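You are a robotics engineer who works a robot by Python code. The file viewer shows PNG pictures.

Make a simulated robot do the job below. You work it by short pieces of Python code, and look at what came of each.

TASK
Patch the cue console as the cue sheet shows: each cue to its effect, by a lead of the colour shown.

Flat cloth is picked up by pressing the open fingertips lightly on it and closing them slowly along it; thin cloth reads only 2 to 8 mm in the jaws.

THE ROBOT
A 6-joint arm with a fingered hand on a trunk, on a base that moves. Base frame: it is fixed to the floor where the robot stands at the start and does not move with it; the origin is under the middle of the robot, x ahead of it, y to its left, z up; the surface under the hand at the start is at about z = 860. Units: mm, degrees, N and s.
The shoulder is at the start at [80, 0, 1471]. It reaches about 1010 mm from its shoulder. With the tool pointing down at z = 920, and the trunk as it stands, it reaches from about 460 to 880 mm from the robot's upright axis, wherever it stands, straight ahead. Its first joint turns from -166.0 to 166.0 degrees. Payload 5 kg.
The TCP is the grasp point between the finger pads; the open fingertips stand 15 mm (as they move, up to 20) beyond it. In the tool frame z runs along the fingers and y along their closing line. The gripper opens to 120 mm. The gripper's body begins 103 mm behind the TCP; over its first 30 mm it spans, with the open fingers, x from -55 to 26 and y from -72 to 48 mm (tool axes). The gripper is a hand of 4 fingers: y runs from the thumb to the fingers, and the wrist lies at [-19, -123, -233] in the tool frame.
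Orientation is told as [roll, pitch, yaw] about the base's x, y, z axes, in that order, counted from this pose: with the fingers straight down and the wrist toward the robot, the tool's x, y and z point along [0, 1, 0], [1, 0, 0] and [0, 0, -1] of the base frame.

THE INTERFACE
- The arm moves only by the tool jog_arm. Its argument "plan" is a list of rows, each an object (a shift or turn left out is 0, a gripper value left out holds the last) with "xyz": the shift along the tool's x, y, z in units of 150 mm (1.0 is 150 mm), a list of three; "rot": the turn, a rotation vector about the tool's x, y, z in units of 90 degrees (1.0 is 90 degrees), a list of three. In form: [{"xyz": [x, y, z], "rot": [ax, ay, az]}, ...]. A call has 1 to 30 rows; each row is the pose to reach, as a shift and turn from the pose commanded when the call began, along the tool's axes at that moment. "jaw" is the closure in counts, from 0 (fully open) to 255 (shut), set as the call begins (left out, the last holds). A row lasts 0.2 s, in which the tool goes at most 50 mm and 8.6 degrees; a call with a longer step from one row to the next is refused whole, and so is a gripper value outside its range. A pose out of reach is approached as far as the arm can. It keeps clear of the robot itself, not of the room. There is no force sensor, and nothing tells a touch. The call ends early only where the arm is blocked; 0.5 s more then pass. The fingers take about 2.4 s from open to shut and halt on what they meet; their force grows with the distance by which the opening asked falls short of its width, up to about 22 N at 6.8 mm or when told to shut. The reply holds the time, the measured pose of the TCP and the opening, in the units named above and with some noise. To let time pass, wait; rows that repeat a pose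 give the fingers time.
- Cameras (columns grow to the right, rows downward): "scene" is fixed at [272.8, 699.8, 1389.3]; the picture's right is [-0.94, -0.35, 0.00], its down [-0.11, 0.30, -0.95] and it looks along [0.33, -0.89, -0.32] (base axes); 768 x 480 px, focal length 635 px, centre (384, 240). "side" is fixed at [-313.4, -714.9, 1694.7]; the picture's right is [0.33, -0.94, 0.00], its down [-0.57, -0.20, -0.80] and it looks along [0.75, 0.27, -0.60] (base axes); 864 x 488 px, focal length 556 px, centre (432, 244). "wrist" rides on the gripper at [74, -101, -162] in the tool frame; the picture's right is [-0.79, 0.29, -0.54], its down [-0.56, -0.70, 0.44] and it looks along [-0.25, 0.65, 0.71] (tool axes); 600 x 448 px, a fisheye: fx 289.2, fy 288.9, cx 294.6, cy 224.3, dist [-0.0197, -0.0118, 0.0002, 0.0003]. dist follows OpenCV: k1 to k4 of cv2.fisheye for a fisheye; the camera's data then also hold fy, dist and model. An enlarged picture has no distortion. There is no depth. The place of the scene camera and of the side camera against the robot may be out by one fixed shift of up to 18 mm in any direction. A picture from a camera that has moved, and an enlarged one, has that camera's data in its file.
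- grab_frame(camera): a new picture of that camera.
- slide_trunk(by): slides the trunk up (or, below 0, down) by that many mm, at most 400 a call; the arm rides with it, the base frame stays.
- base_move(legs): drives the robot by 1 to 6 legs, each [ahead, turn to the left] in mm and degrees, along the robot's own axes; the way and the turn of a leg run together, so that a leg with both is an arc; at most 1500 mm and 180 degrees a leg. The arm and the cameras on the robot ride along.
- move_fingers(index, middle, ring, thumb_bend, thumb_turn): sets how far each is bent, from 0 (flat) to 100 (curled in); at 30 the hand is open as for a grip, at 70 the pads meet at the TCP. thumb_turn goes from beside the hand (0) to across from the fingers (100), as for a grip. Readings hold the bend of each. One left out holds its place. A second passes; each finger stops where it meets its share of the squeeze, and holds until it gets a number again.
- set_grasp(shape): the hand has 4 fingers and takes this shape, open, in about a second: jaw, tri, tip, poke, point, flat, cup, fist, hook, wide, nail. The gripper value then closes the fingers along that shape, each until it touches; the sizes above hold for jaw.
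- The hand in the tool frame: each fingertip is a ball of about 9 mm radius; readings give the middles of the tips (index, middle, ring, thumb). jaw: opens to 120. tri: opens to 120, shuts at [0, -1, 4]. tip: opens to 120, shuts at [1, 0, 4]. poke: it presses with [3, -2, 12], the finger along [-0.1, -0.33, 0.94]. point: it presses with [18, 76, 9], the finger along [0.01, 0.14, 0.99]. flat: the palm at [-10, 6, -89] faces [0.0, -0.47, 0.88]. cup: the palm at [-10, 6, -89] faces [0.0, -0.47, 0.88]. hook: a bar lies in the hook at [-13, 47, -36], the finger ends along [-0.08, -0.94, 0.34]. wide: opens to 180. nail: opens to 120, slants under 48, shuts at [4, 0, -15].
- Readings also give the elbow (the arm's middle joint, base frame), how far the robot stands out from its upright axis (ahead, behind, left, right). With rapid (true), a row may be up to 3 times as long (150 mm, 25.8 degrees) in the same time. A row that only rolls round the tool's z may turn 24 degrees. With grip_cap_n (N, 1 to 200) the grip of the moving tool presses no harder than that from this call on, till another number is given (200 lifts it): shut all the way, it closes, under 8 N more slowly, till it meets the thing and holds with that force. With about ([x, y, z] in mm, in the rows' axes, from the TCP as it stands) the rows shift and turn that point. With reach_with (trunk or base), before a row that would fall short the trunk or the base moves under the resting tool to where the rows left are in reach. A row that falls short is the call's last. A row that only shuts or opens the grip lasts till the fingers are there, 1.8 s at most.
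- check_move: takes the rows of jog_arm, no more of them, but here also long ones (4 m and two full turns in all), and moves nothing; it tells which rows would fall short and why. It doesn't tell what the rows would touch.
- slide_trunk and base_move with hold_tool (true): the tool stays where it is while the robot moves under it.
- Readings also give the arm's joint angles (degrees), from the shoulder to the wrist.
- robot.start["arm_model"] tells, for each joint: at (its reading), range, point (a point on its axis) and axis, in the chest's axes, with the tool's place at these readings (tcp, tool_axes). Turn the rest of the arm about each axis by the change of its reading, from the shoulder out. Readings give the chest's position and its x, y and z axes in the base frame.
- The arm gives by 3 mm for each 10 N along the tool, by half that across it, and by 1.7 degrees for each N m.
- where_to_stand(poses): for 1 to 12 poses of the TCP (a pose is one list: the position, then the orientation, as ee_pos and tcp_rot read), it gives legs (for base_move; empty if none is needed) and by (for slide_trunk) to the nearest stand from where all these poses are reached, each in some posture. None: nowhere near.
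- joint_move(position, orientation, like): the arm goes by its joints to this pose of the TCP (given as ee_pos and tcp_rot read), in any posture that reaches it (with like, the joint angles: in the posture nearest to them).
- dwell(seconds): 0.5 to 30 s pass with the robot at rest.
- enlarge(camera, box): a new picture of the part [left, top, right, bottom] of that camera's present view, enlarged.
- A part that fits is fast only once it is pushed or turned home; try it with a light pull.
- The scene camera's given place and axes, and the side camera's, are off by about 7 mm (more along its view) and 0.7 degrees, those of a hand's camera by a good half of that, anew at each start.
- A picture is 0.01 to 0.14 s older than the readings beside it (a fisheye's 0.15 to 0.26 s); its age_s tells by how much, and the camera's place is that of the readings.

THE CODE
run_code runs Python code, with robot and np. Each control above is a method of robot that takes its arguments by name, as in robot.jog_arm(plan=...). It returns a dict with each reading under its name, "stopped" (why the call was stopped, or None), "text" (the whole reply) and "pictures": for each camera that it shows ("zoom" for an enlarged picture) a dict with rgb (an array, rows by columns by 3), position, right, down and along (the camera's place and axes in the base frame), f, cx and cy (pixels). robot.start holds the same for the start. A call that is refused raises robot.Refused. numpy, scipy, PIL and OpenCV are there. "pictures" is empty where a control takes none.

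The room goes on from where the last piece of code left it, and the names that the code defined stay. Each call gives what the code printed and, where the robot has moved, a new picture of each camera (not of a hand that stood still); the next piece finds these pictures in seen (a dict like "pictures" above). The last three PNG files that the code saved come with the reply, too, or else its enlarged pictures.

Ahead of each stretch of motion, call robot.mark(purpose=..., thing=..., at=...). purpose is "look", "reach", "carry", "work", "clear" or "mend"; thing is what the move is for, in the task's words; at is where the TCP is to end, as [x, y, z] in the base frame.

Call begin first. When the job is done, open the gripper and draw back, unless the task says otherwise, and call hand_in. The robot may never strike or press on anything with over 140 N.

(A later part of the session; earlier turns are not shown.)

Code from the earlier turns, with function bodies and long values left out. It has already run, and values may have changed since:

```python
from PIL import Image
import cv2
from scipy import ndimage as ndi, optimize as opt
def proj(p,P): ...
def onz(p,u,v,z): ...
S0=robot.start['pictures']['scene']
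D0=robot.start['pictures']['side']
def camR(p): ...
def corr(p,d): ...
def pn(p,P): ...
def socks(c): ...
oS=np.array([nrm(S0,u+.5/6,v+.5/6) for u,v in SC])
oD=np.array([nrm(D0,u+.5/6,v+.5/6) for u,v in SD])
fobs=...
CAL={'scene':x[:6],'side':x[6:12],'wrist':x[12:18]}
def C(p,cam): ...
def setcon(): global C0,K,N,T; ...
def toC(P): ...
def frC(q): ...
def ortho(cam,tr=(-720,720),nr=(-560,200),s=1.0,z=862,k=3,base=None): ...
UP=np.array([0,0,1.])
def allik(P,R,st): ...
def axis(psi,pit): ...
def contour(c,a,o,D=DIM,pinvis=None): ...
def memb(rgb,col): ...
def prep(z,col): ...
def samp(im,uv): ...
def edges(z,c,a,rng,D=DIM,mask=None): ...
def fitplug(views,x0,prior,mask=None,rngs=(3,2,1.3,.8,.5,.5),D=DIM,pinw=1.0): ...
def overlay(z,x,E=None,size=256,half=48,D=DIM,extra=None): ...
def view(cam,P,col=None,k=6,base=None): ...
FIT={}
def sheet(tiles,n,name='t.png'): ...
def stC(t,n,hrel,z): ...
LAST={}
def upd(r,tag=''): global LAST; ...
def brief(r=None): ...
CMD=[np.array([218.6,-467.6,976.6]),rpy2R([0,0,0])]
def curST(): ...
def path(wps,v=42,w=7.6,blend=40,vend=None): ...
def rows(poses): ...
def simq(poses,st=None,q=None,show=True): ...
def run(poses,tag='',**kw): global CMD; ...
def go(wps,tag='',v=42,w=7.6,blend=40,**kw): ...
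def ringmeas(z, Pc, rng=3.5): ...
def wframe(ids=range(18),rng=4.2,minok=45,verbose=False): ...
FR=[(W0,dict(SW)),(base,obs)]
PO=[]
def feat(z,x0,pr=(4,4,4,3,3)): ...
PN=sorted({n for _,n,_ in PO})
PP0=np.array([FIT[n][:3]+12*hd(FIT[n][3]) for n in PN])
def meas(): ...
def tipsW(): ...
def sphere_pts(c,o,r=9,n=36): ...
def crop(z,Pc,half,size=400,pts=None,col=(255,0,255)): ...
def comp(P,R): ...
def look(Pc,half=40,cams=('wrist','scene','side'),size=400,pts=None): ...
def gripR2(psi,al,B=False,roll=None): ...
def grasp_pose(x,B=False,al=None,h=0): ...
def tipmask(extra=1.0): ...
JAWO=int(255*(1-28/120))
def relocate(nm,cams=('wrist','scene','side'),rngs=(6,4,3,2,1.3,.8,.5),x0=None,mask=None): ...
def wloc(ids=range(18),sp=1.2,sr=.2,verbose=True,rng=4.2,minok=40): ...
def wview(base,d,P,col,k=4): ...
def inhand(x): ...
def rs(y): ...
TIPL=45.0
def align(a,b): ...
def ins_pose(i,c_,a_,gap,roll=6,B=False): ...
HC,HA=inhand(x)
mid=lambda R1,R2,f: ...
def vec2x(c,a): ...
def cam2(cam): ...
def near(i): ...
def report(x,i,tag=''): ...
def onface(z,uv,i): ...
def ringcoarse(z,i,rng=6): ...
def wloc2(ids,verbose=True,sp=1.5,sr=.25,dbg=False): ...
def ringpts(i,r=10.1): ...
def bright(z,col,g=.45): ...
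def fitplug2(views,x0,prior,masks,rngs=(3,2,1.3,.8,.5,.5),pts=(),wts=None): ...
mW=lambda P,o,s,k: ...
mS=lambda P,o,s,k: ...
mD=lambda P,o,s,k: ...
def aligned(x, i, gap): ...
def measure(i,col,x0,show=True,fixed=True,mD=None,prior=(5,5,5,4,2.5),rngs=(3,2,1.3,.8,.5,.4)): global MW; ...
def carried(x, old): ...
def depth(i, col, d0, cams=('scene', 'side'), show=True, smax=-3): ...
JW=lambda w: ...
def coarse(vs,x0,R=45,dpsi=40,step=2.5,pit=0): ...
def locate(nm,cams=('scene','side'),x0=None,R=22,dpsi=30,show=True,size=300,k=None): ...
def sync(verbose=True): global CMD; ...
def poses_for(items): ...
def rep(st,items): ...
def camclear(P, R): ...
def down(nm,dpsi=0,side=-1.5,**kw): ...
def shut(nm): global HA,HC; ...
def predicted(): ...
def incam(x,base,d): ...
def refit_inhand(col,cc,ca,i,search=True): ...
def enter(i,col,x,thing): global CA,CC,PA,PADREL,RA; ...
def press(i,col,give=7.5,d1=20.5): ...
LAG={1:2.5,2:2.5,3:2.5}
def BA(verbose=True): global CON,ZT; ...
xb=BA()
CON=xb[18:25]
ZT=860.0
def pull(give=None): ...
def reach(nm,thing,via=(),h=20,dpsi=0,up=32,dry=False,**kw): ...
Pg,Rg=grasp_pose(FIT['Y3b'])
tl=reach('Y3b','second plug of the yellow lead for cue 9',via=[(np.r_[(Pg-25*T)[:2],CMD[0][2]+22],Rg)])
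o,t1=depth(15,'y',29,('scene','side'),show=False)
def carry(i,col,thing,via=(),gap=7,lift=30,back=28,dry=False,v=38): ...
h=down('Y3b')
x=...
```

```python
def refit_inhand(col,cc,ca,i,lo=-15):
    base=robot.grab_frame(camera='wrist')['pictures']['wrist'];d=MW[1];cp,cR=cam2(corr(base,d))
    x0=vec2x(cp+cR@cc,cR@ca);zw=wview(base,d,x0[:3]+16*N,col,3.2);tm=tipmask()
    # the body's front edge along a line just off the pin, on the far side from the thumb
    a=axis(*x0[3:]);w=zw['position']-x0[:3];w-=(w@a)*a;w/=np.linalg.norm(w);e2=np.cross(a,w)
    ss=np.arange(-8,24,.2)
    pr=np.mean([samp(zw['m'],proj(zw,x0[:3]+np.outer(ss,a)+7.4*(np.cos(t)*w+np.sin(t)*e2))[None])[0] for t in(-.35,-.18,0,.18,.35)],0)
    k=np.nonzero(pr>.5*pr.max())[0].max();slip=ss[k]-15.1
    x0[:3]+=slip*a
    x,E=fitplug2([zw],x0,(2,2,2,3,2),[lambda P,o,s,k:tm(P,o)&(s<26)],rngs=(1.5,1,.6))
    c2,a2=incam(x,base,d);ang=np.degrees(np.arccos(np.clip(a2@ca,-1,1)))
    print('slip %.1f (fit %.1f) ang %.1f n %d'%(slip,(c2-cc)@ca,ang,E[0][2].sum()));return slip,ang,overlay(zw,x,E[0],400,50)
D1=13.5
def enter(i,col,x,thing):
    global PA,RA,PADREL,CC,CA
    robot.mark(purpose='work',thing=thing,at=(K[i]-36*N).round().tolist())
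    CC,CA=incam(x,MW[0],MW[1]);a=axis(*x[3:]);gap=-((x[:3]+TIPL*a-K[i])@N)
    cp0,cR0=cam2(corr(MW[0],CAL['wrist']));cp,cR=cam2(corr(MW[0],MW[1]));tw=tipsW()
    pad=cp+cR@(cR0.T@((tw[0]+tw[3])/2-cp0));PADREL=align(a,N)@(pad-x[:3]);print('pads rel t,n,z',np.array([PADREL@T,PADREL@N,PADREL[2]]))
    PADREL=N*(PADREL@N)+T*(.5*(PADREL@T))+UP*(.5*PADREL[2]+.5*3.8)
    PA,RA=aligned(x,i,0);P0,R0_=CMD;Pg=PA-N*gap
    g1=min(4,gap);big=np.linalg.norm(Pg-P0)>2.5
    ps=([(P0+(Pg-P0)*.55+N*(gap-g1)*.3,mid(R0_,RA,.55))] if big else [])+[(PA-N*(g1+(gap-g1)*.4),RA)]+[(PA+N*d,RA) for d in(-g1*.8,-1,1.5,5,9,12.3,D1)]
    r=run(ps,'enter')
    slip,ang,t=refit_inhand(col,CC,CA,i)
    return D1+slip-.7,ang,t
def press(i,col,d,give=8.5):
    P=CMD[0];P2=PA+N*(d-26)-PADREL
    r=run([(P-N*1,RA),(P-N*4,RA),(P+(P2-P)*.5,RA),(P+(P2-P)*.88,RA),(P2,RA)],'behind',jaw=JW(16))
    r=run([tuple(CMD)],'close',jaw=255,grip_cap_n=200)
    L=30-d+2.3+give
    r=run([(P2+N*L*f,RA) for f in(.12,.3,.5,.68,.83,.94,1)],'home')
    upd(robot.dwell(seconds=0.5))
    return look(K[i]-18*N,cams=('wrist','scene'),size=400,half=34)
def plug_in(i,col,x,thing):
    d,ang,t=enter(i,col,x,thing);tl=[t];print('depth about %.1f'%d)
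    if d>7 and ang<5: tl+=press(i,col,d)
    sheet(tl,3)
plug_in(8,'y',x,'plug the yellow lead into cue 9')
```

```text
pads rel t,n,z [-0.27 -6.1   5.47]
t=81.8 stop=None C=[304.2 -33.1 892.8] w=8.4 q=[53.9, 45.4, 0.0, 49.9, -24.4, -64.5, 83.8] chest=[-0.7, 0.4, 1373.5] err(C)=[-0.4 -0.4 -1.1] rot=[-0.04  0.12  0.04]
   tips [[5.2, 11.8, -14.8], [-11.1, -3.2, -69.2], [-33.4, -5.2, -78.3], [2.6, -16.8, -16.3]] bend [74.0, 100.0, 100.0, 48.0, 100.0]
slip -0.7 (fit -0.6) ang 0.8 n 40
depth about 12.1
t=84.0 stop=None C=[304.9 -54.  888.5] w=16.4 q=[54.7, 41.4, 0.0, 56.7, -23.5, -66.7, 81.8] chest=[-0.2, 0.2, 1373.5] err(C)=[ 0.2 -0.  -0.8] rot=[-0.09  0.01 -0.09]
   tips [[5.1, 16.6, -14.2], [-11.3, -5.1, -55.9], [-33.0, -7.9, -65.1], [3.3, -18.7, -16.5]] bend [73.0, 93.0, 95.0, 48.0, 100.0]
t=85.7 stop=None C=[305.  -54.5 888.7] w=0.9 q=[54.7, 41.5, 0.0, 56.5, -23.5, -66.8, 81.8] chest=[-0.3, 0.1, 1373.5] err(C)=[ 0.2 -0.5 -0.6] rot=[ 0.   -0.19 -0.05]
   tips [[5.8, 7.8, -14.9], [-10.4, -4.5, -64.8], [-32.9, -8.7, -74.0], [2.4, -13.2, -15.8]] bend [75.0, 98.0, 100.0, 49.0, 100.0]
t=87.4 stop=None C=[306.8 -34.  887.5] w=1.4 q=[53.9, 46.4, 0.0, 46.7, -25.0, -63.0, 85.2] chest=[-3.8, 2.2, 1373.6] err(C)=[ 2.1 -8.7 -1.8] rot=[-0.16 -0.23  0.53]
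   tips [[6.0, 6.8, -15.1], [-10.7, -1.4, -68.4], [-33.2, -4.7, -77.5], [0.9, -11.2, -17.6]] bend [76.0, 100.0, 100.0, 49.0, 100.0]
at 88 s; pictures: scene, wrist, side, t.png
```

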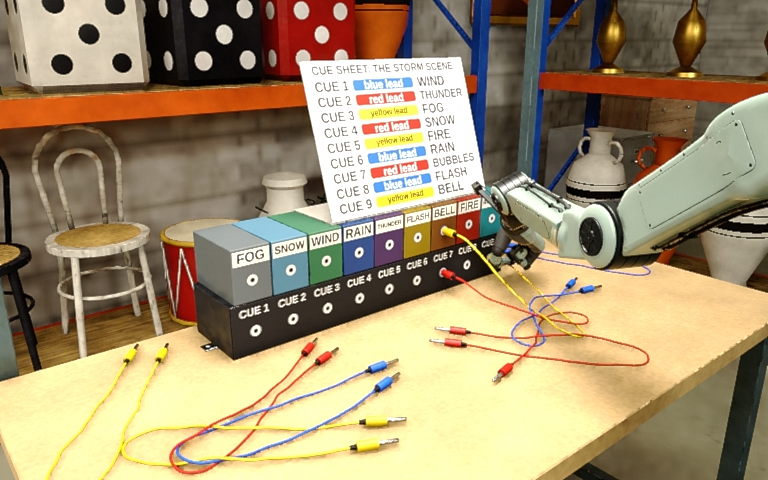

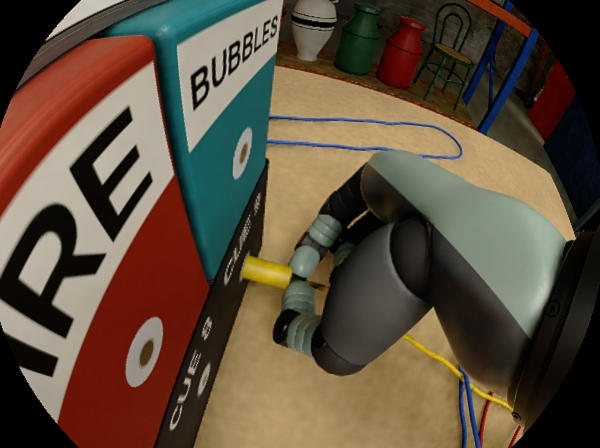

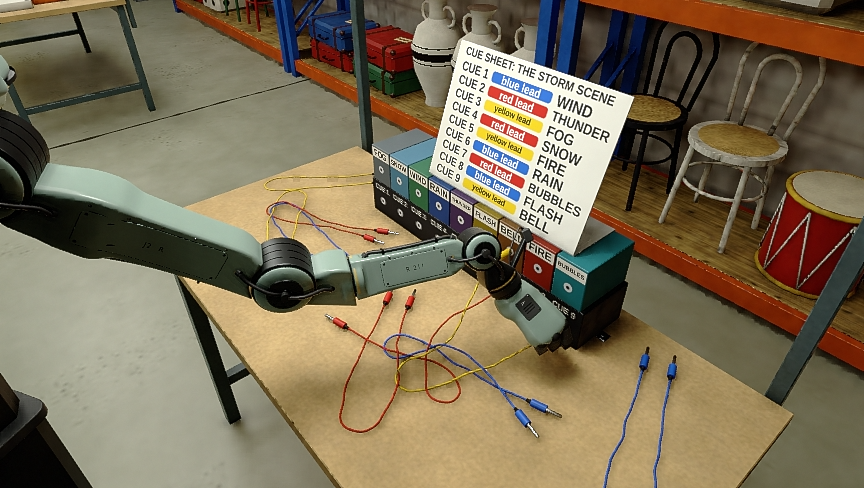

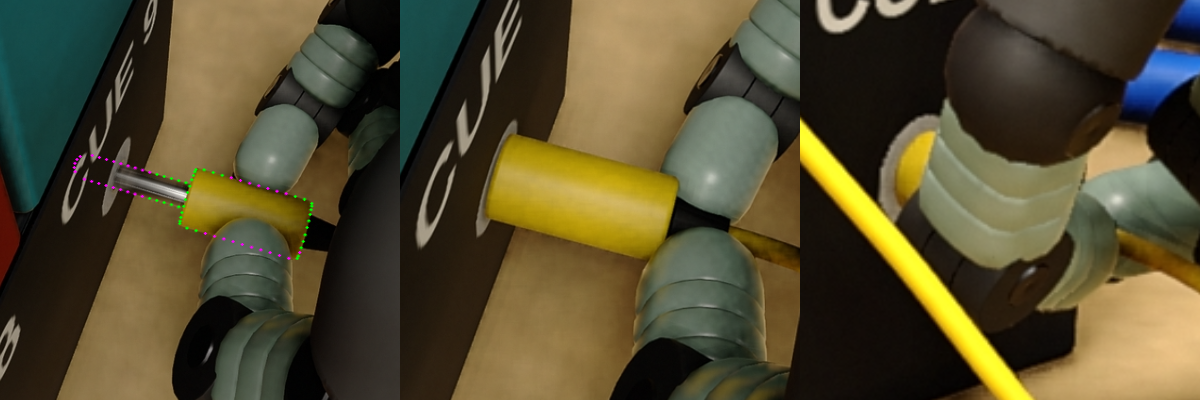

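```python
Image.fromarray(ortho('side',tr=(-150,720),nr=(-540,180),s=1.2)).save('o2.png')
def px2(cam,u,v): return toC(onz(C({'scene':S0,'side':D0}[cam],cam),u,v,867.5))
print(px2('side',538,406),px2('side',522,417))
tl=[]
a=px2('side',538,406);tl+=locate('B2a',x0=(a[0],a[1],75),show=False,size=250)
a=px2('side',522,417);tl+=locate('B2b',x0=(a[0],a[1],100),show=False,size=250)
for nm in('R3a','R2a','R2b'): tl+=locate(nm,('scene',),show=False,size=250)
for nm in('B3a','B3b'): tl+=locate(nm,('side',),show=False,size=250)
sheet(tl,5)
```

```text
[ 392.98 -165.25  867.5 ] [ 390.24 -205.06  867.5 ]
B2a ('scene', 'side') [ 393.8  -164.1   867.82] psi 72.8 score 1.32 n [63, 73] moved 1.7
B2b ('scene', 'side') [ 393.69 -205.99  867.75] psi 101.2 score 1.39 n [70, 74] moved 24.7
R3a ('scene',) [ -19.22 -324.93  867.5 ] psi -103.4 score 1.23 n [67] moved 6.6
R2a ('scene',) [  25.78 -171.2   867.5 ] psi -35.1 score 1.37 n [77] moved 0.6
R2b ('scene',) [ -16.99 -200.5   867.5 ] psi -35.5 score 1.38 n [75] moved 2.1
B3a ('side',) [459.13  73.85 867.5 ] psi -22.5 score 1.43 n [67] moved 1.0
B3b ('side',) [506.76  93.86 867.5 ] psi -22.6 score 1.43 n [67] moved 1.1
at 88 s; pictures: o2.png, t.png
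```

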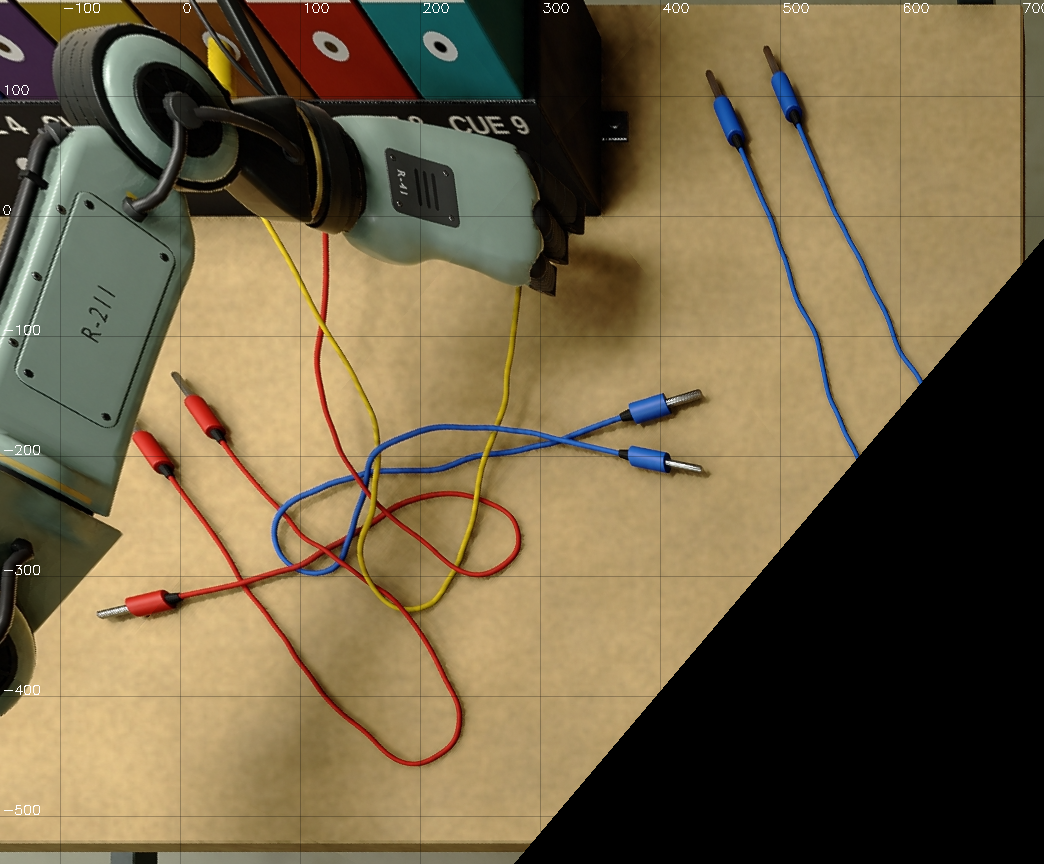

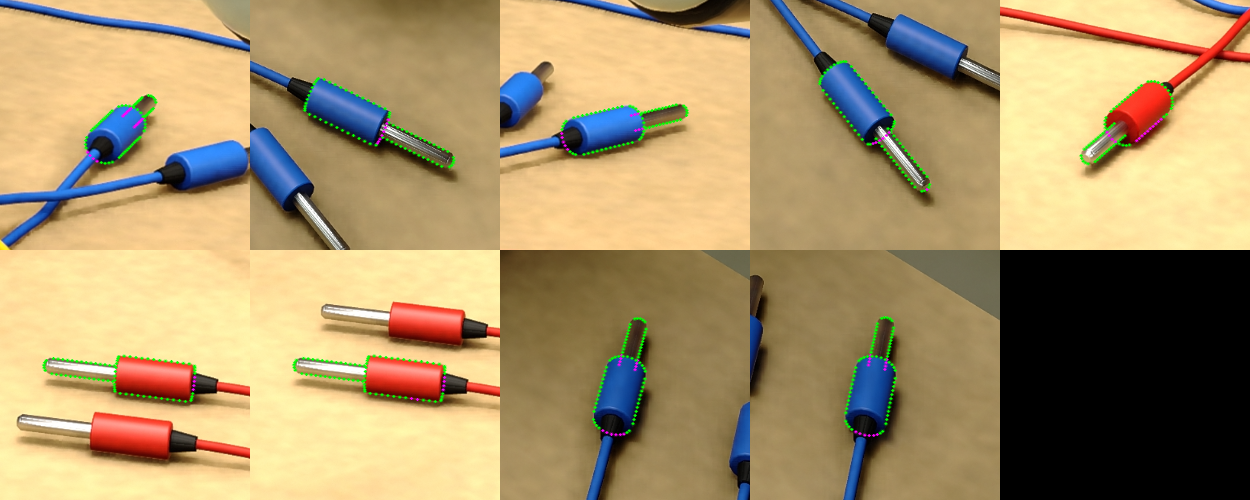

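```python
pull()
Pg,Rg=grasp_pose(FIT['R3a']);R=CMD[1]
via=[(frC([275,-190,965]),mid(R,Rg,.3))]
tl=reach('R3a','second plug of the red lead for BUBBLES',via=via)
o,t1=depth(8,'y',29,('scene','side'),show=False);sheet(tl+[cv2.resize(t,(400,400)) for t in t1],3)
```

```text
t=89.1 stop=None C=[303.6 -36.1 890.4] w=0.2 q=[54.0, 44.6, 0.0, 50.8, -24.3, -64.6, 83.6] chest=[1.9, -0.9, 1373.3] err(C)=[-1.2  2.3  1.1] rot=[ 0.05 -0.1  -0.14]
   tips [[4.8, 8.4, -14.3], [-11.6, -2.7, -68.5], [-32.9, -5.1, -78.1], [2.6, -12.5, -16.3]] bend [75.0, 100.0, 100.0, 49.0, 100.0]
rows 20 maxerr 0.0 qmin [  54.    2.   52.  -24. -100.  -25.] qmax [ 69.  44. 114.  44. -65.  83.] maxstep 12 elbow [ -42. -700.  968.]
cam 32.8 50.3
t=94.0 stop=None C=[ -20.  -324.8  875.3] w=27.9 q=[60.9, 3.0, 0.0, 111.5, 43.1, -97.6, -22.1] chest=[0.7, -0.5, 1373.0] err(C)=[ 0.  -0.  -0.6] rot=[-0.03  0.    0.28]
   tips [[2.6, 23.9, -14.2], [-11.8, -4.3, -56.0], [-32.9, -7.8, -65.1], [3.9, -25.0, -15.9]] bend [71.0, 93.0, 95.0, 48.0, 100.0]
R3a ('wrist',) [ -17.54 -325.27  867.5 ] psi -103.3 score 1.02 n [70] moved 1.7
scene depth 29.5 tilt [ 0.84 -1.26] n 19 43
side depth 29.8 tilt [ 0.06 -1.06] n 19 41
at 94 s; pictures: scene, wrist, side, t.png
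```

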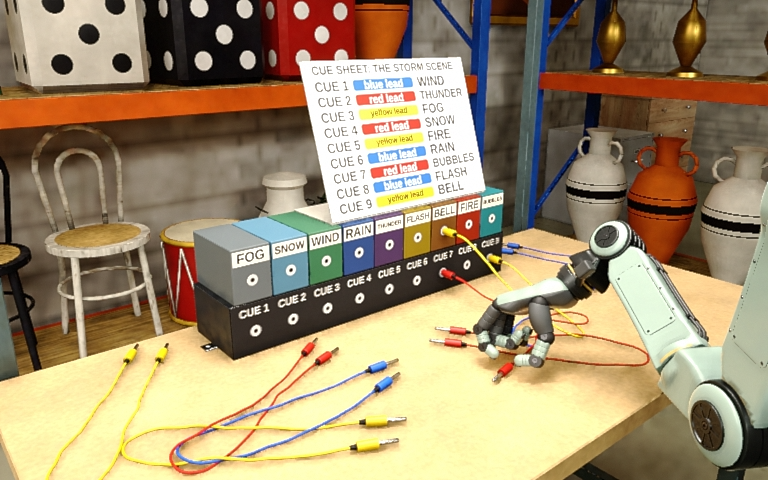

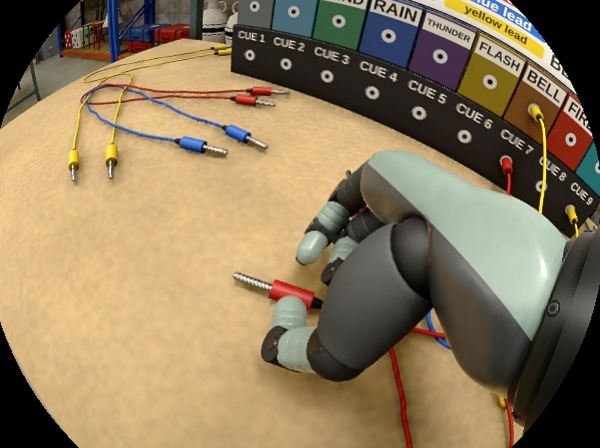

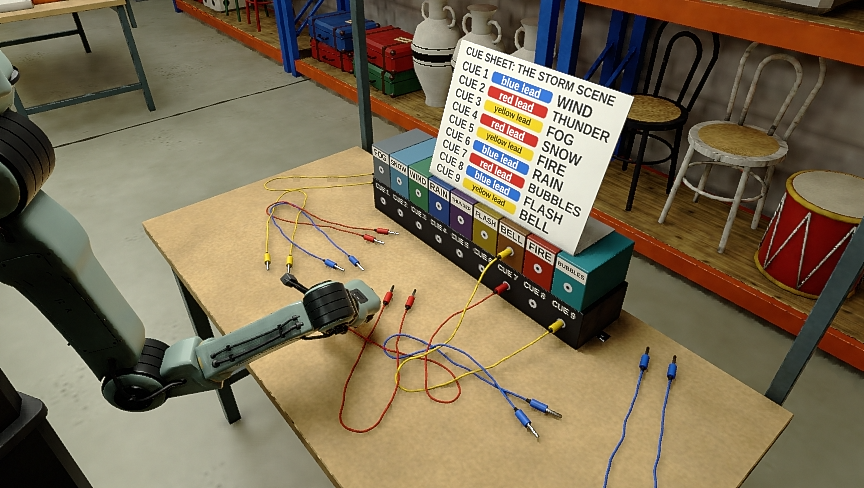

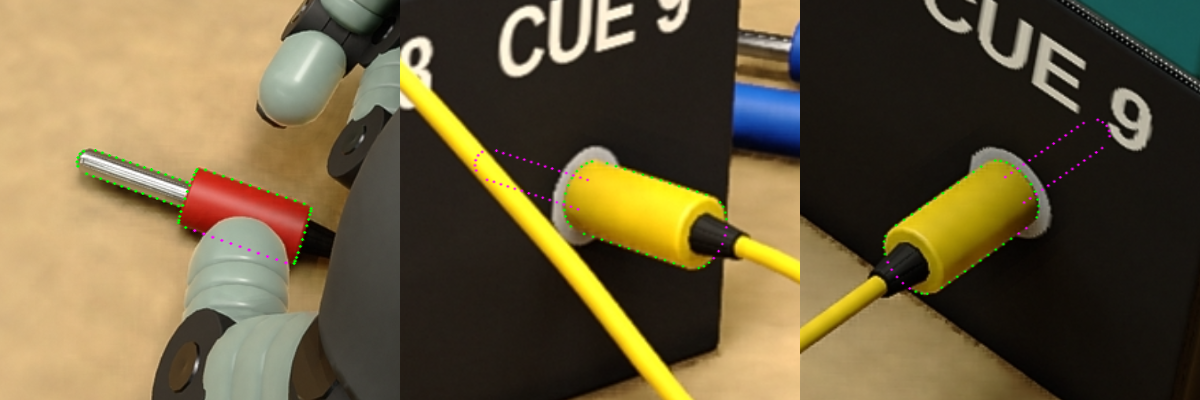

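```python
h=down('R3a')
if h<875.6:
    t=shut('R3a');sheet([t],1,'g.png')
    if 5<LAST['gripper_width']<11:
        Pi,Ri=ins_pose(17,HC,HA,7);R=CMD[1]
        x=carry(17,'r','second plug of the red lead to BUBBLES',via=[(frC([120,-270,965]),mid(R,Ri,.45))],lift=35,back=45)
```

```text
rows 4 maxerr 0.0 qmin [ 61.   2. 109.  43. -97. -25.] qmax [ 61.   3. 111.  43. -95. -23.] maxstep 1 elbow [ -42. -700.  968.]
t=95.6 stop=None C=[ -17.4 -325.3  856.1] w=27.9 q=[61.3, 2.4, 0.0, 108.9, 43.0, -95.5, -24.5] chest=[0.9, -0.5, 1373.0] err(C)=[0.7 0.7 0.2] rot=[0.12 0.1  0.21]
   tips [[2.6, 23.9, -14.2], [-11.8, -4.3, -56.0], [-32.9, -7.8, -65.1], [3.9, -25.0, -15.9]] bend [71.0, 93.0, 95.0, 48.0, 100.0]
pads along,lat,z [[-4.3, 23.9, 869.8], [-3.8, -25.0, 872.1]]
t=97.3 stop=None C=[ -17.7 -325.4  856.1] w=7.3 q=[61.2, 2.4, 0.0, 109.0, 43.0, -95.5, -24.5] chest=[0.8, -0.4, 1373.0] err(C)=[0.4 0.6 0.2] rot=[0.12 0.   0.21]
   tips [[4.9, 11.0, -13.7], [-11.8, -4.2, -60.1], [-33.2, -7.9, -71.1], [2.4, -16.9, -17.2]] bend [75.0, 96.0, 98.0, 48.0, 100.0]
in hand [ 6.19 -2.31 -9.64] [ 0.89 -0.07  0.45] n 62
rows 21 maxerr 0.0 qmin [ 54.   2.  63. -22. -99. -24.] qmax [ 67.  47. 121.  43. -77.  79.] maxstep 10 elbow [ -41. -699.  968.]
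cam 116.8 78.9
t=101.7 stop=None C=[306.  -53.4 988.3] w=7.0 q=[54.8, 43.7, 0.0, 68.9, -21.4, -79.7, 76.8] chest=[1.1, -0.7, 1373.0] err(C)=[ 0.  -0.2 -0.6] rot=[ 0.23 -0.2   0.01]
   tips [[5.0, 9.2, -13.2], [-12.2, -3.5, -70.2], [-33.3, -4.9, -78.3], [2.4, -16.9, -17.2]] bend [75.0, 100.0, 100.0, 48.0, 100.0]
wloc [7, 8, 16, 17] [ 0.63 -0.5   0.06  0.01  0.1   0.06] rms 0.23
wrist tip-socket t,n,z [ 0.33 -6.88  2.15] yaw 1.0 pitch 2.3
at 102 s; pictures: scene, wrist, side, g.png, t.png
```

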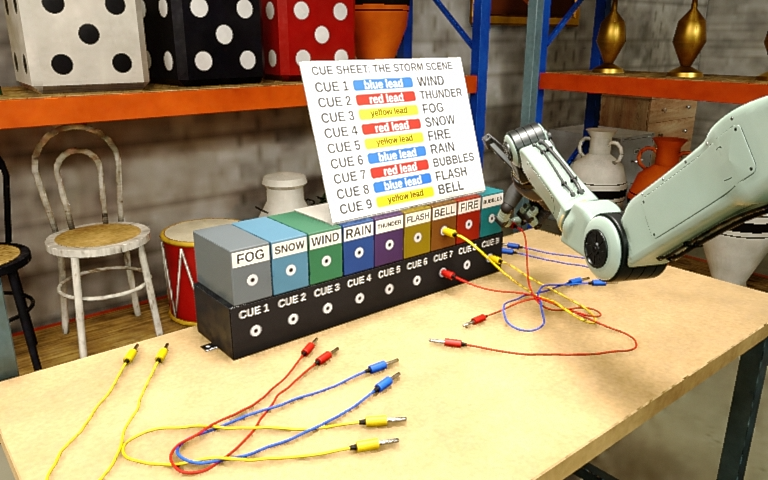

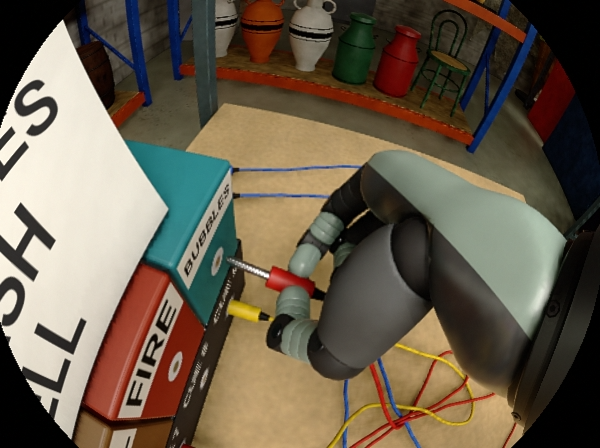

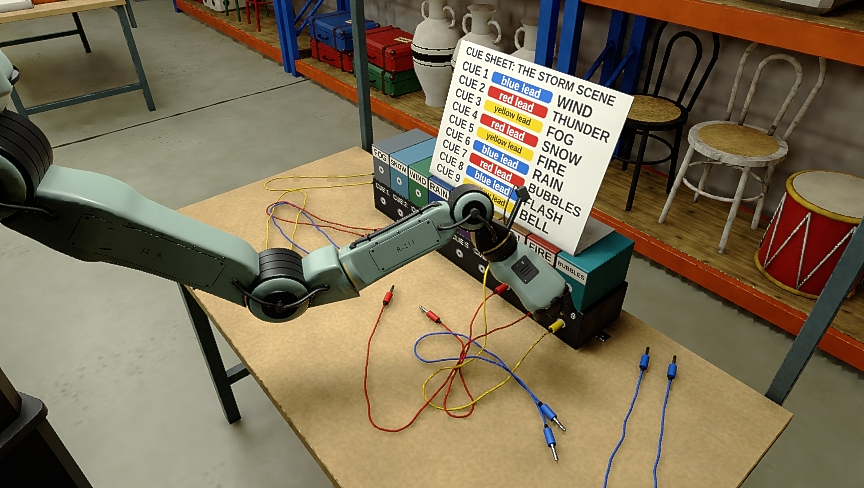

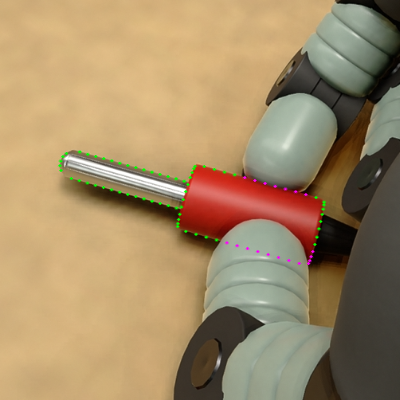

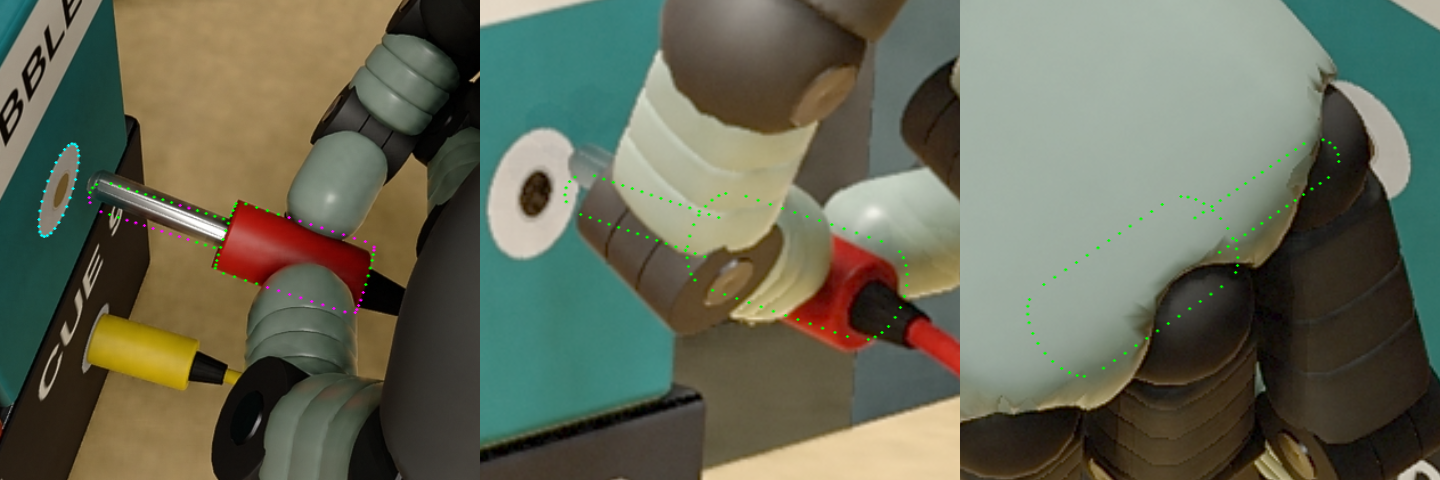

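```python
def escore(z,x,mask,tol=.35):
    e=list(edges(z,x[:3],axis(*x[3:]),.9));P=contour(x[:3],axis(*x[3:]),z['position'])[0];s=(P-x[:3])@axis(*x[3:])
    ok=e[2]&mask(P,z['position'],s,e[3]);r=np.abs(((proj(z,P)-e[0])*e[1]).sum(1))/e[4]
    return np.exp(-.5*(r[ok]/tol)**2).sum()
def multistart(views,masks,x0,prior,dy=(-6,0,6),dp=(-4,0,4,8,12),rngs=(2.5,1.6,1,.6,.4),wts=None):
    out=[]
    for a in dy:
        for b in dp:
            xs=x0+[0,0,0,a,b];x,E=fitplug2(views,xs,prior,masks,rngs=rngs,wts=wts)
            out.append((sum(escore(z,x,m,.15 if k==0 else .3) for k,(z,m) in enumerate(zip(views,masks))),x,E))
    out.sort(key=lambda o:-o[0]);return out
def measure(i,col,x0,rngs=None,useS=True,smax=-7,tipS=False):
    global MW,VS
    base,dW,obs=wloc2(near(i));tm=tipmask()
    zw=wview(base,dW,x0[:3]+22*N,col,3.2)
    mW=lambda P,o,s,k:tm(P,o)&((P-K[i])@N<-.3)
    zs=view('scene',x0[:3]+15*N,col);zd=view('side',x0[:3]+25*N,col)
    out=multistart([zw],[mW],x0,(3,3,3,8,8));x,E=out[0][1:]
    for o in out[:3]: report(o[1],i,'w %.0f'%o[0])
    mS=lambda P,o,s,k:(s<smax)|((s>40)&tipS)
    if useS:
        x2,E2=fitplug2([zw,zs],x,(3,3,3,4,4),[mW,mS],rngs=(1.5,1,.6,.4));report(x2,i,'w+s %.0f+%.0f'%(escore(zw,x2,mW,.15),escore(zs,x2,mS,.3)))
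        if escore(zs,x2,mS,.3)>5 and escore(zw,x2,mW,.15)>out[0][0]-5: x=(x+2*x2)/3;E=E2
    tiles=[overlay(zw,x,E[0],480,50,extra=ringpts(i))]
    for z in(zs,zd): tiles.append(crop(bright(z,col,.6),x[:3]+15*axis(*x[3:]),36,480,contour(x[:3],axis(*x[3:]),z['position'])[0],(0,255,0)))
    sheet(tiles,3);MW=(base,dW,obs,zw,E);VS=(zw,zs,zd);report(x,i,'used')
    return x
x=measure(17,'r',predicted())
```

```text
wloc [7, 8, 16, 17] [ 0.63 -0.49  0.07  0.01  0.1   0.06] rms 0.23
w 45 tip-socket t,n,z [ 0.7  -7.    6.84] yaw 1.6 pitch 9.8
w 45 tip-socket t,n,z [ 0.72 -6.97  6.78] yaw 1.7 pitch 9.6
w 43 tip-socket t,n,z [ 1.28 -6.88  5.67] yaw 2.3 pitch 8.6
w+s 47+13 tip-socket t,n,z [ 0.81 -6.87  6.88] yaw 2.3 pitch 8.9
used tip-socket t,n,z [ 0.77 -6.91  6.87] yaw 2.0 pitch 9.2
at 102 s; pictures: t.png
```

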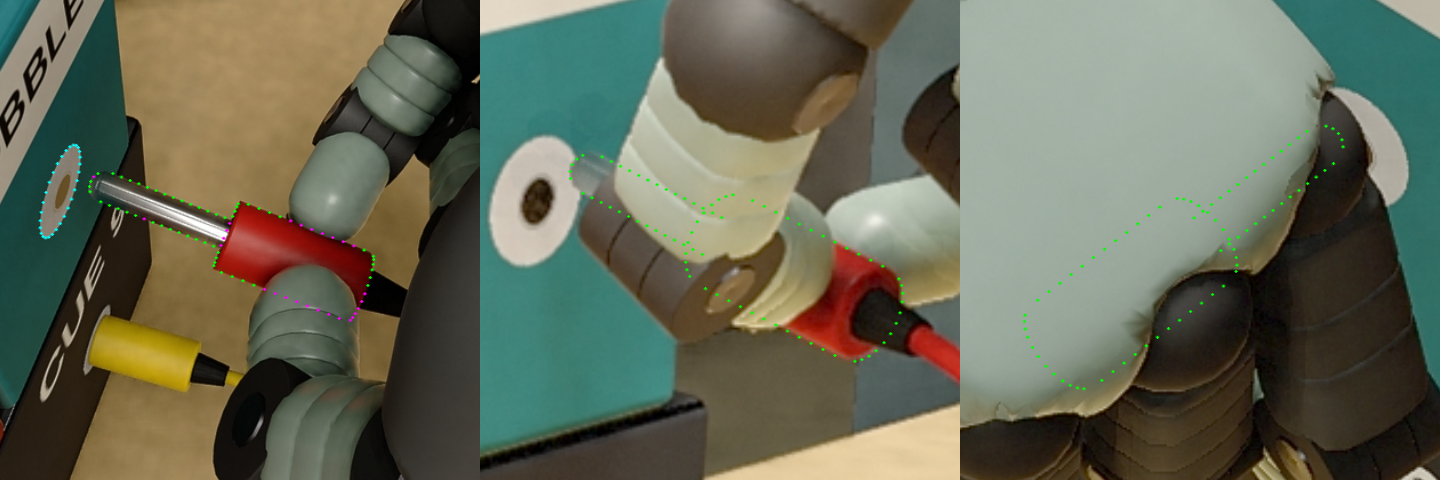

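```python
def realign(i,col,x,gap=5,**kw):
    old=list(CMD);Pa,Ra=aligned(x,i,gap);print('cam',camclear(Pa+N*22,Ra))
    r=go([(Pa,Ra)],'align',v=14,w=4);upd(robot.dwell(seconds=0.5))
    return measure(i,col,carried(x,old),**kw)
x=realign(17,'r',x)
```

```text
cam (np.float64(111.6), np.float64(48.6))
rows 5 maxerr 0.0 qmin [ 54.  44.  60. -24. -84.  72.] qmax [ 55.  49.  68. -22. -80.  76.] maxstep 3 elbow [  60. -463. 1109.]
t=103.7 stop=None C=[306.7 -54.5 988.6] w=6.5 q=[54.0, 49.6, 0.0, 60.2, -24.1, -83.8, 72.7] chest=[0.9, -0.8, 1373.0] err(C)=[-0.1 -0.8 -1.1] rot=[0.21 0.08 0.18]
   tips [[5.0, 9.2, -13.2], [-12.2, -3.5, -70.2], [-33.3, -4.9, -78.3], [4.3, -17.7, -15.8]] bend [75.0, 100.0, 100.0, 48.0, 100.0]
wloc [16, 17] [ 0.43 -0.06  0.73  0.03  0.03 -0.05] rms 0.04
w 46 tip-socket t,n,z [ 3.12 -4.46 -0.33] yaw 2.9 pitch 0.9
w 46 tip-socket t,n,z [ 3.17 -4.44 -0.46] yaw 2.9 pitch 0.7
w 46 tip-socket t,n,z [ 3.14 -4.47 -0.38] yaw 2.8 pitch 1.0
w+s 47+13 tip-socket t,n,z [ 3.24 -4.32 -0.48] yaw 3.8 pitch -0.6
used tip-socket t,n,z [ 3.2  -4.36 -0.43] yaw 3.5 pitch -0.1
at 105 s; pictures: scene, wrist, side, t.png
```

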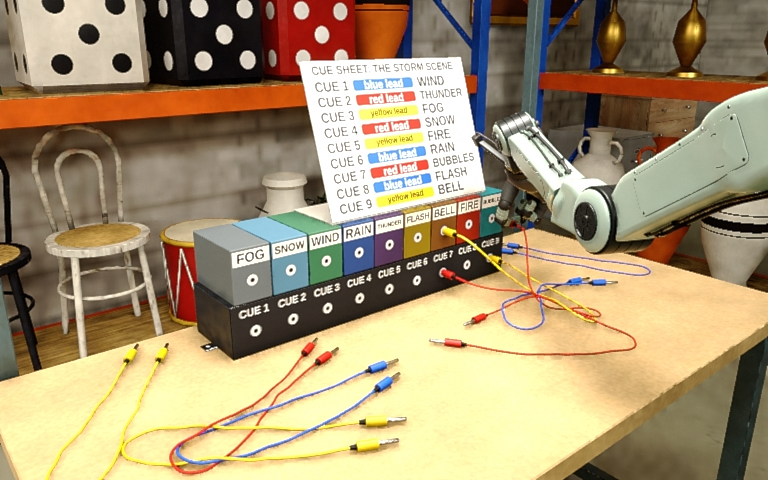

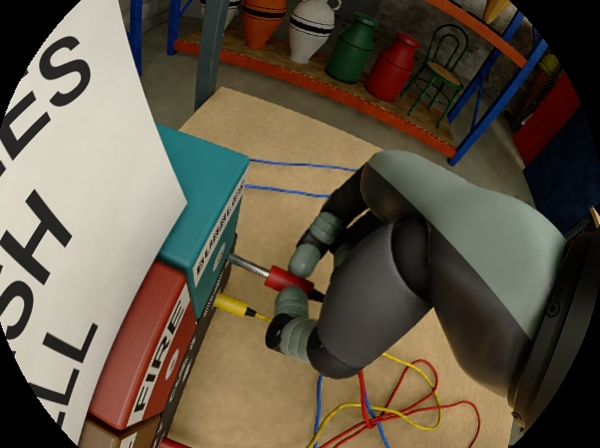

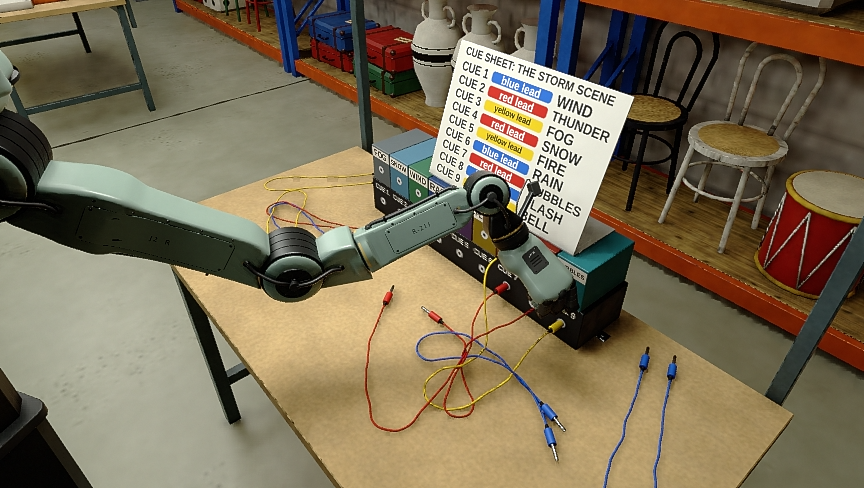

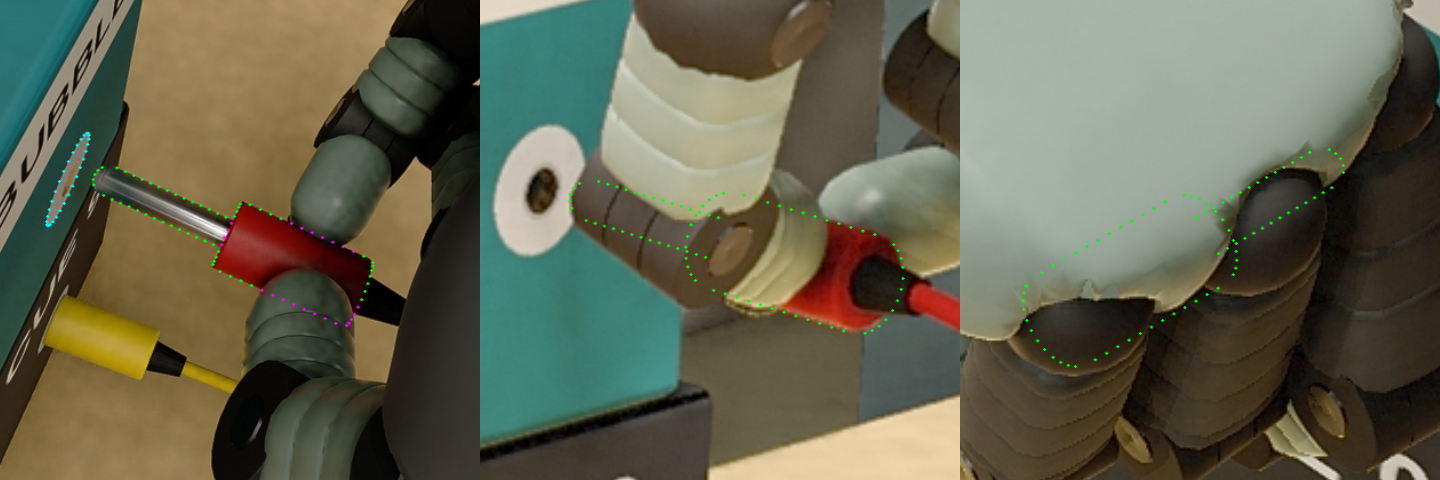

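```python
plug_in(17,'r',x,'plug the red lead into BUBBLES')
```

```text
pads rel t,n,z [-0.24 -5.71  3.46]
t=106.3 stop=None C=[307.3 -37.3 990.4] w=6.1 q=[53.9, 52.0, 0.0, 55.4, -22.8, -80.3, 70.7] chest=[0.3, -0.2, 1373.0] err(C)=[ 0.7 -1.5  0.4] rot=[ 0.09 -0.03  0.21]
   tips [[5.0, 9.2, -13.2], [-12.2, -3.5, -70.2], [-33.3, -4.9, -78.3], [2.7, -17.5, -15.7]] bend [75.0, 100.0, 100.0, 48.0, 100.0]
slip -0.9 (fit -1.0) ang 2.0 n 33
depth about 11.9
t=107.8 stop=None C=[306.6 -57.6 986.4] w=16.9 q=[54.7, 48.2, 0.0, 62.4, -22.2, -83.0, 68.7] chest=[0.9, -0.6, 1373.0] err(C)=[-0.1  0.1 -0. ] rot=[ 0.09 -0.03  0.21]
   tips [[4.4, 18.2, -14.1], [-11.6, -3.9, -59.9], [-33.4, -7.3, -69.7], [2.5, -18.6, -15.2]] bend [73.0, 95.0, 97.0, 48.0, 100.0]
t=109.1 stop=None C=[306.5 -57.8 986.4] w=1.5 q=[54.7, 48.2, 0.0, 62.4, -22.3, -83.0, 68.7] chest=[0.9, -0.4, 1373.0] err(C)=[-0.2 -0.1 -0. ] rot=[-0.1  -0.33  0.15]
   tips [[6.0, 7.3, -14.9], [-11.7, -4.2, -59.8], [-33.0, -8.2, -70.1], [3.3, -13.1, -16.6]] bend [76.0, 95.0, 97.0, 48.0, 100.0]
t=111.0 stop=None C=[311.4 -57.1 986. ] w=0.3 q=[54.5, 50.7, 0.0, 56.5, -23.0, -81.2, 70.5] chest=[-8.8, 6.5, 1373.9] err(C)=[  4.7 -28.3  -0.4] rot=[-0.07 -0.54  1.1 ]
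   tips [[6.0, 7.3, -14.9], [-11.2, -2.7, -68.6], [-33.3, -6.1, -77.3], [1.3, -12.9, -17.3]] bend [76.0, 100.0, 100.0, 48.0, 100.0]
at 111 s; pictures: scene, wrist, side, t.png
```

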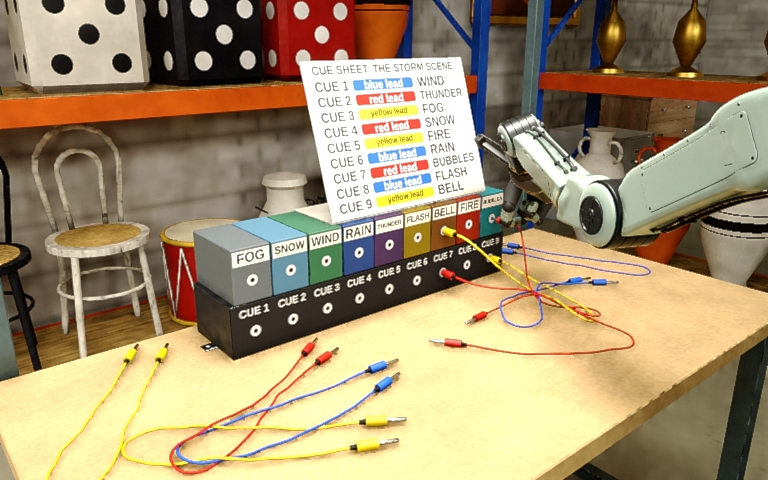

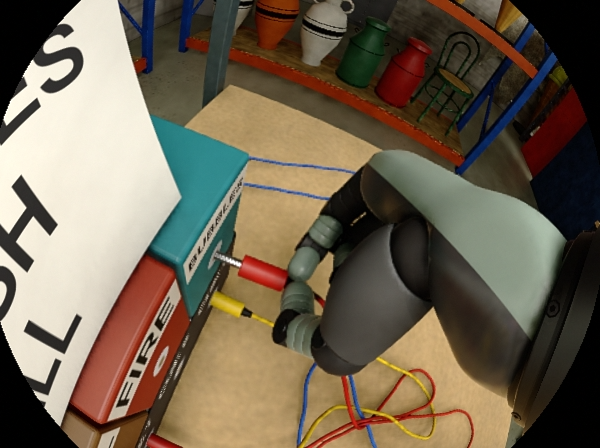

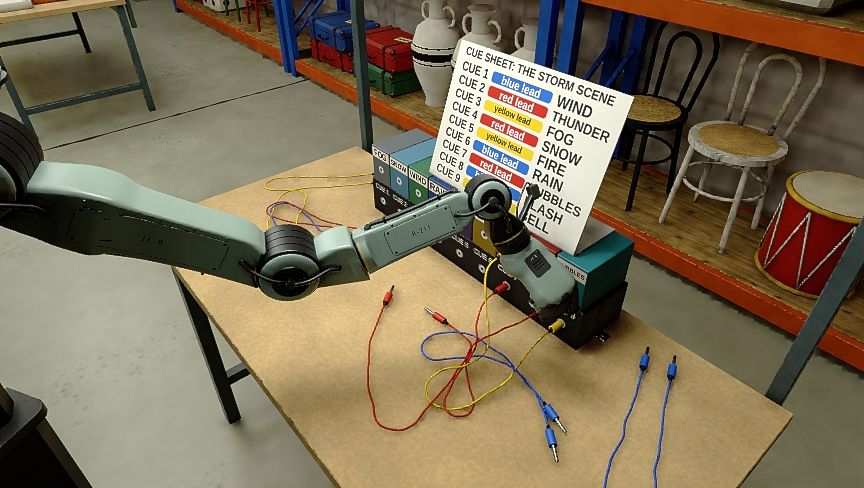

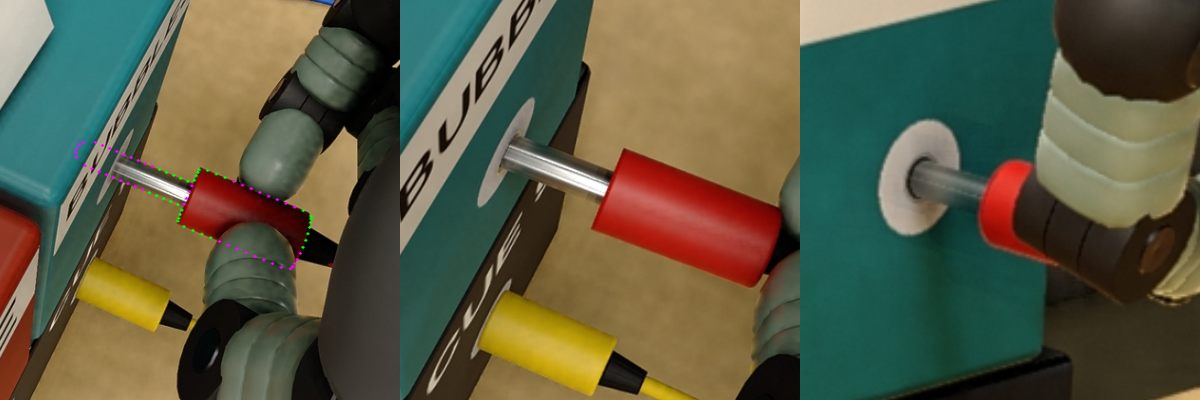

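```python
def seated(i,col,d0,show=True,R=8):
    # pose of a plug whose pin is in socket i, from the wrist and scene cameras
    base,dW,obs=wloc2(near(i));tm=tipmask();x0=vec2x(K[i]+N*(d0-TIPL),N)
    zw=wview(base,dW,x0[:3]+8*N,col,3.2);zs=view('scene',x0[:3],col)
    mW=lambda P,o,s,k:tm(P,o)&((P-K[i])@N<-1);mS=lambda P,o,s,k:tm(P,o)&((P-K[i])@N<-1)&(s>9)
    c=[]
    for dd in np.arange(-R,R+.1,1.):
        if d0+dd>31: continue
        for yw in(-4,-2,0,2,4):
            a=axis(yw,0);xs=np.r_[K[i]+a*(d0+dd-TIPL),yw,0];q,n,ok,kind,sc=edges(zw,xs[:3],a,1.0);c.append(((ok&(kind==2)).sum()+.5*(ok&(kind==0)).sum(),xs))
    xs=max(c,key=lambda o:o[0])[1]
    x,E=fitplug2([zw,zs],xs,(1.5,1.5,1.5,3,3),[mW,mS],rngs=(1.6,1,.6,.4))
    a=axis(*x[3:]);s=((K[i]-x[:3])@N)/(a@N);m=x[:3]+s*a-K[i]
    print('depth %.1f  at the mouth t %.2f z %.2f  yaw %.1f pitch %.1f'%(TIPL-s,m@T,m[2],x[3],x[4]),'n',[int(e[2].sum()) for e in E])
    cp0,cR0=cam2(corr(base,CAL['wrist']));cp,cR=cam2(corr(base,dW));tw=tipsW()
    pads=[cp+cR@(cR0.T@(t-cp0)) for t in tw[[0,3]]];print('pads rel socket t,n,z',[(toC(p)-toC(K[i])).round(1).tolist() for p in pads])
    tl=[overlay(z,x,e,450,45) for z,e in zip([zw,zs],E)]
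    if show: sheet(tl,2)
    return x,TIPL-s,np.mean(pads,0),tl
xs_,d_,pad_,t1=seated(17,'r',11)
robot.mark(purpose='mend',thing='the red plug stuck in BUBBLES',at=(K[17]-58*N).round().tolist())
P,R=CMD
r=run([(P-N*d,R) for d in(6,15,23,27,29)],'unload');upd(robot.dwell(seconds=0.5));brief()
xs_,d_,pad_,t2=seated(17,'r',11);sheet(t1+t2,2)
```

```text
wloc [16, 17] [-0.23  0.54 -1.39 -0.04 -0.06 -0.03] rms 0.05
depth 12.0  at the mouth t 0.27 z -0.10  yaw -4.5 pitch 2.5 n [62, 26]
pads rel socket t,n,z [[14.0, -55.5, 1.6], [-6.0, -60.6, 4.6]]
t=112.7 stop=None C=[306.8 -54.  987.3] w=0.2 q=[54.7, 48.6, 0.0, 61.7, -22.3, -82.7, 68.9] chest=[1.3, -1.2, 1373.5] err(C)=[0.  3.8 0.9] rot=[-0.   -0.13  0.18]
   tips [[6.3, 7.2, -14.2], [-11.2, -2.7, -68.6], [-33.3, -6.1, -77.3], [2.9, -12.0, -15.8]] bend [75.0, 100.0, 100.0, 50.0, 100.0]
t=113.2 stop=None C=[307.1 -53.7 986.6] w=0.2 q=[54.6, 48.7, 0.0, 61.7, -22.3, -82.8, 68.8] chest=[0.9, 0.4, 1371.7] err(C)=[0.4 4.1 0.2] rot=[-0.   -0.33  0.18]
   tips [[6.3, 7.2, -14.2], [-11.2, -2.7, -68.6], [-33.3, -6.1, -77.3], [2.9, -12.0, -15.8]] bend [75.0, 100.0, 100.0, 50.0, 100.0]
wloc [16, 17] [ 0.44 -0.14  0.53  0.04  0.02 -0.05] rms 0.05
depth 16.0  at the mouth t 0.10 z -0.26  yaw -1.1 pitch 2.0 n [57, 21]
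pads rel socket t,n,z [[11.6, -52.2, 0.6], [-7.5, -56.1, 3.0]]
at 113 s; pictures: scene, wrist, side, t.png
```

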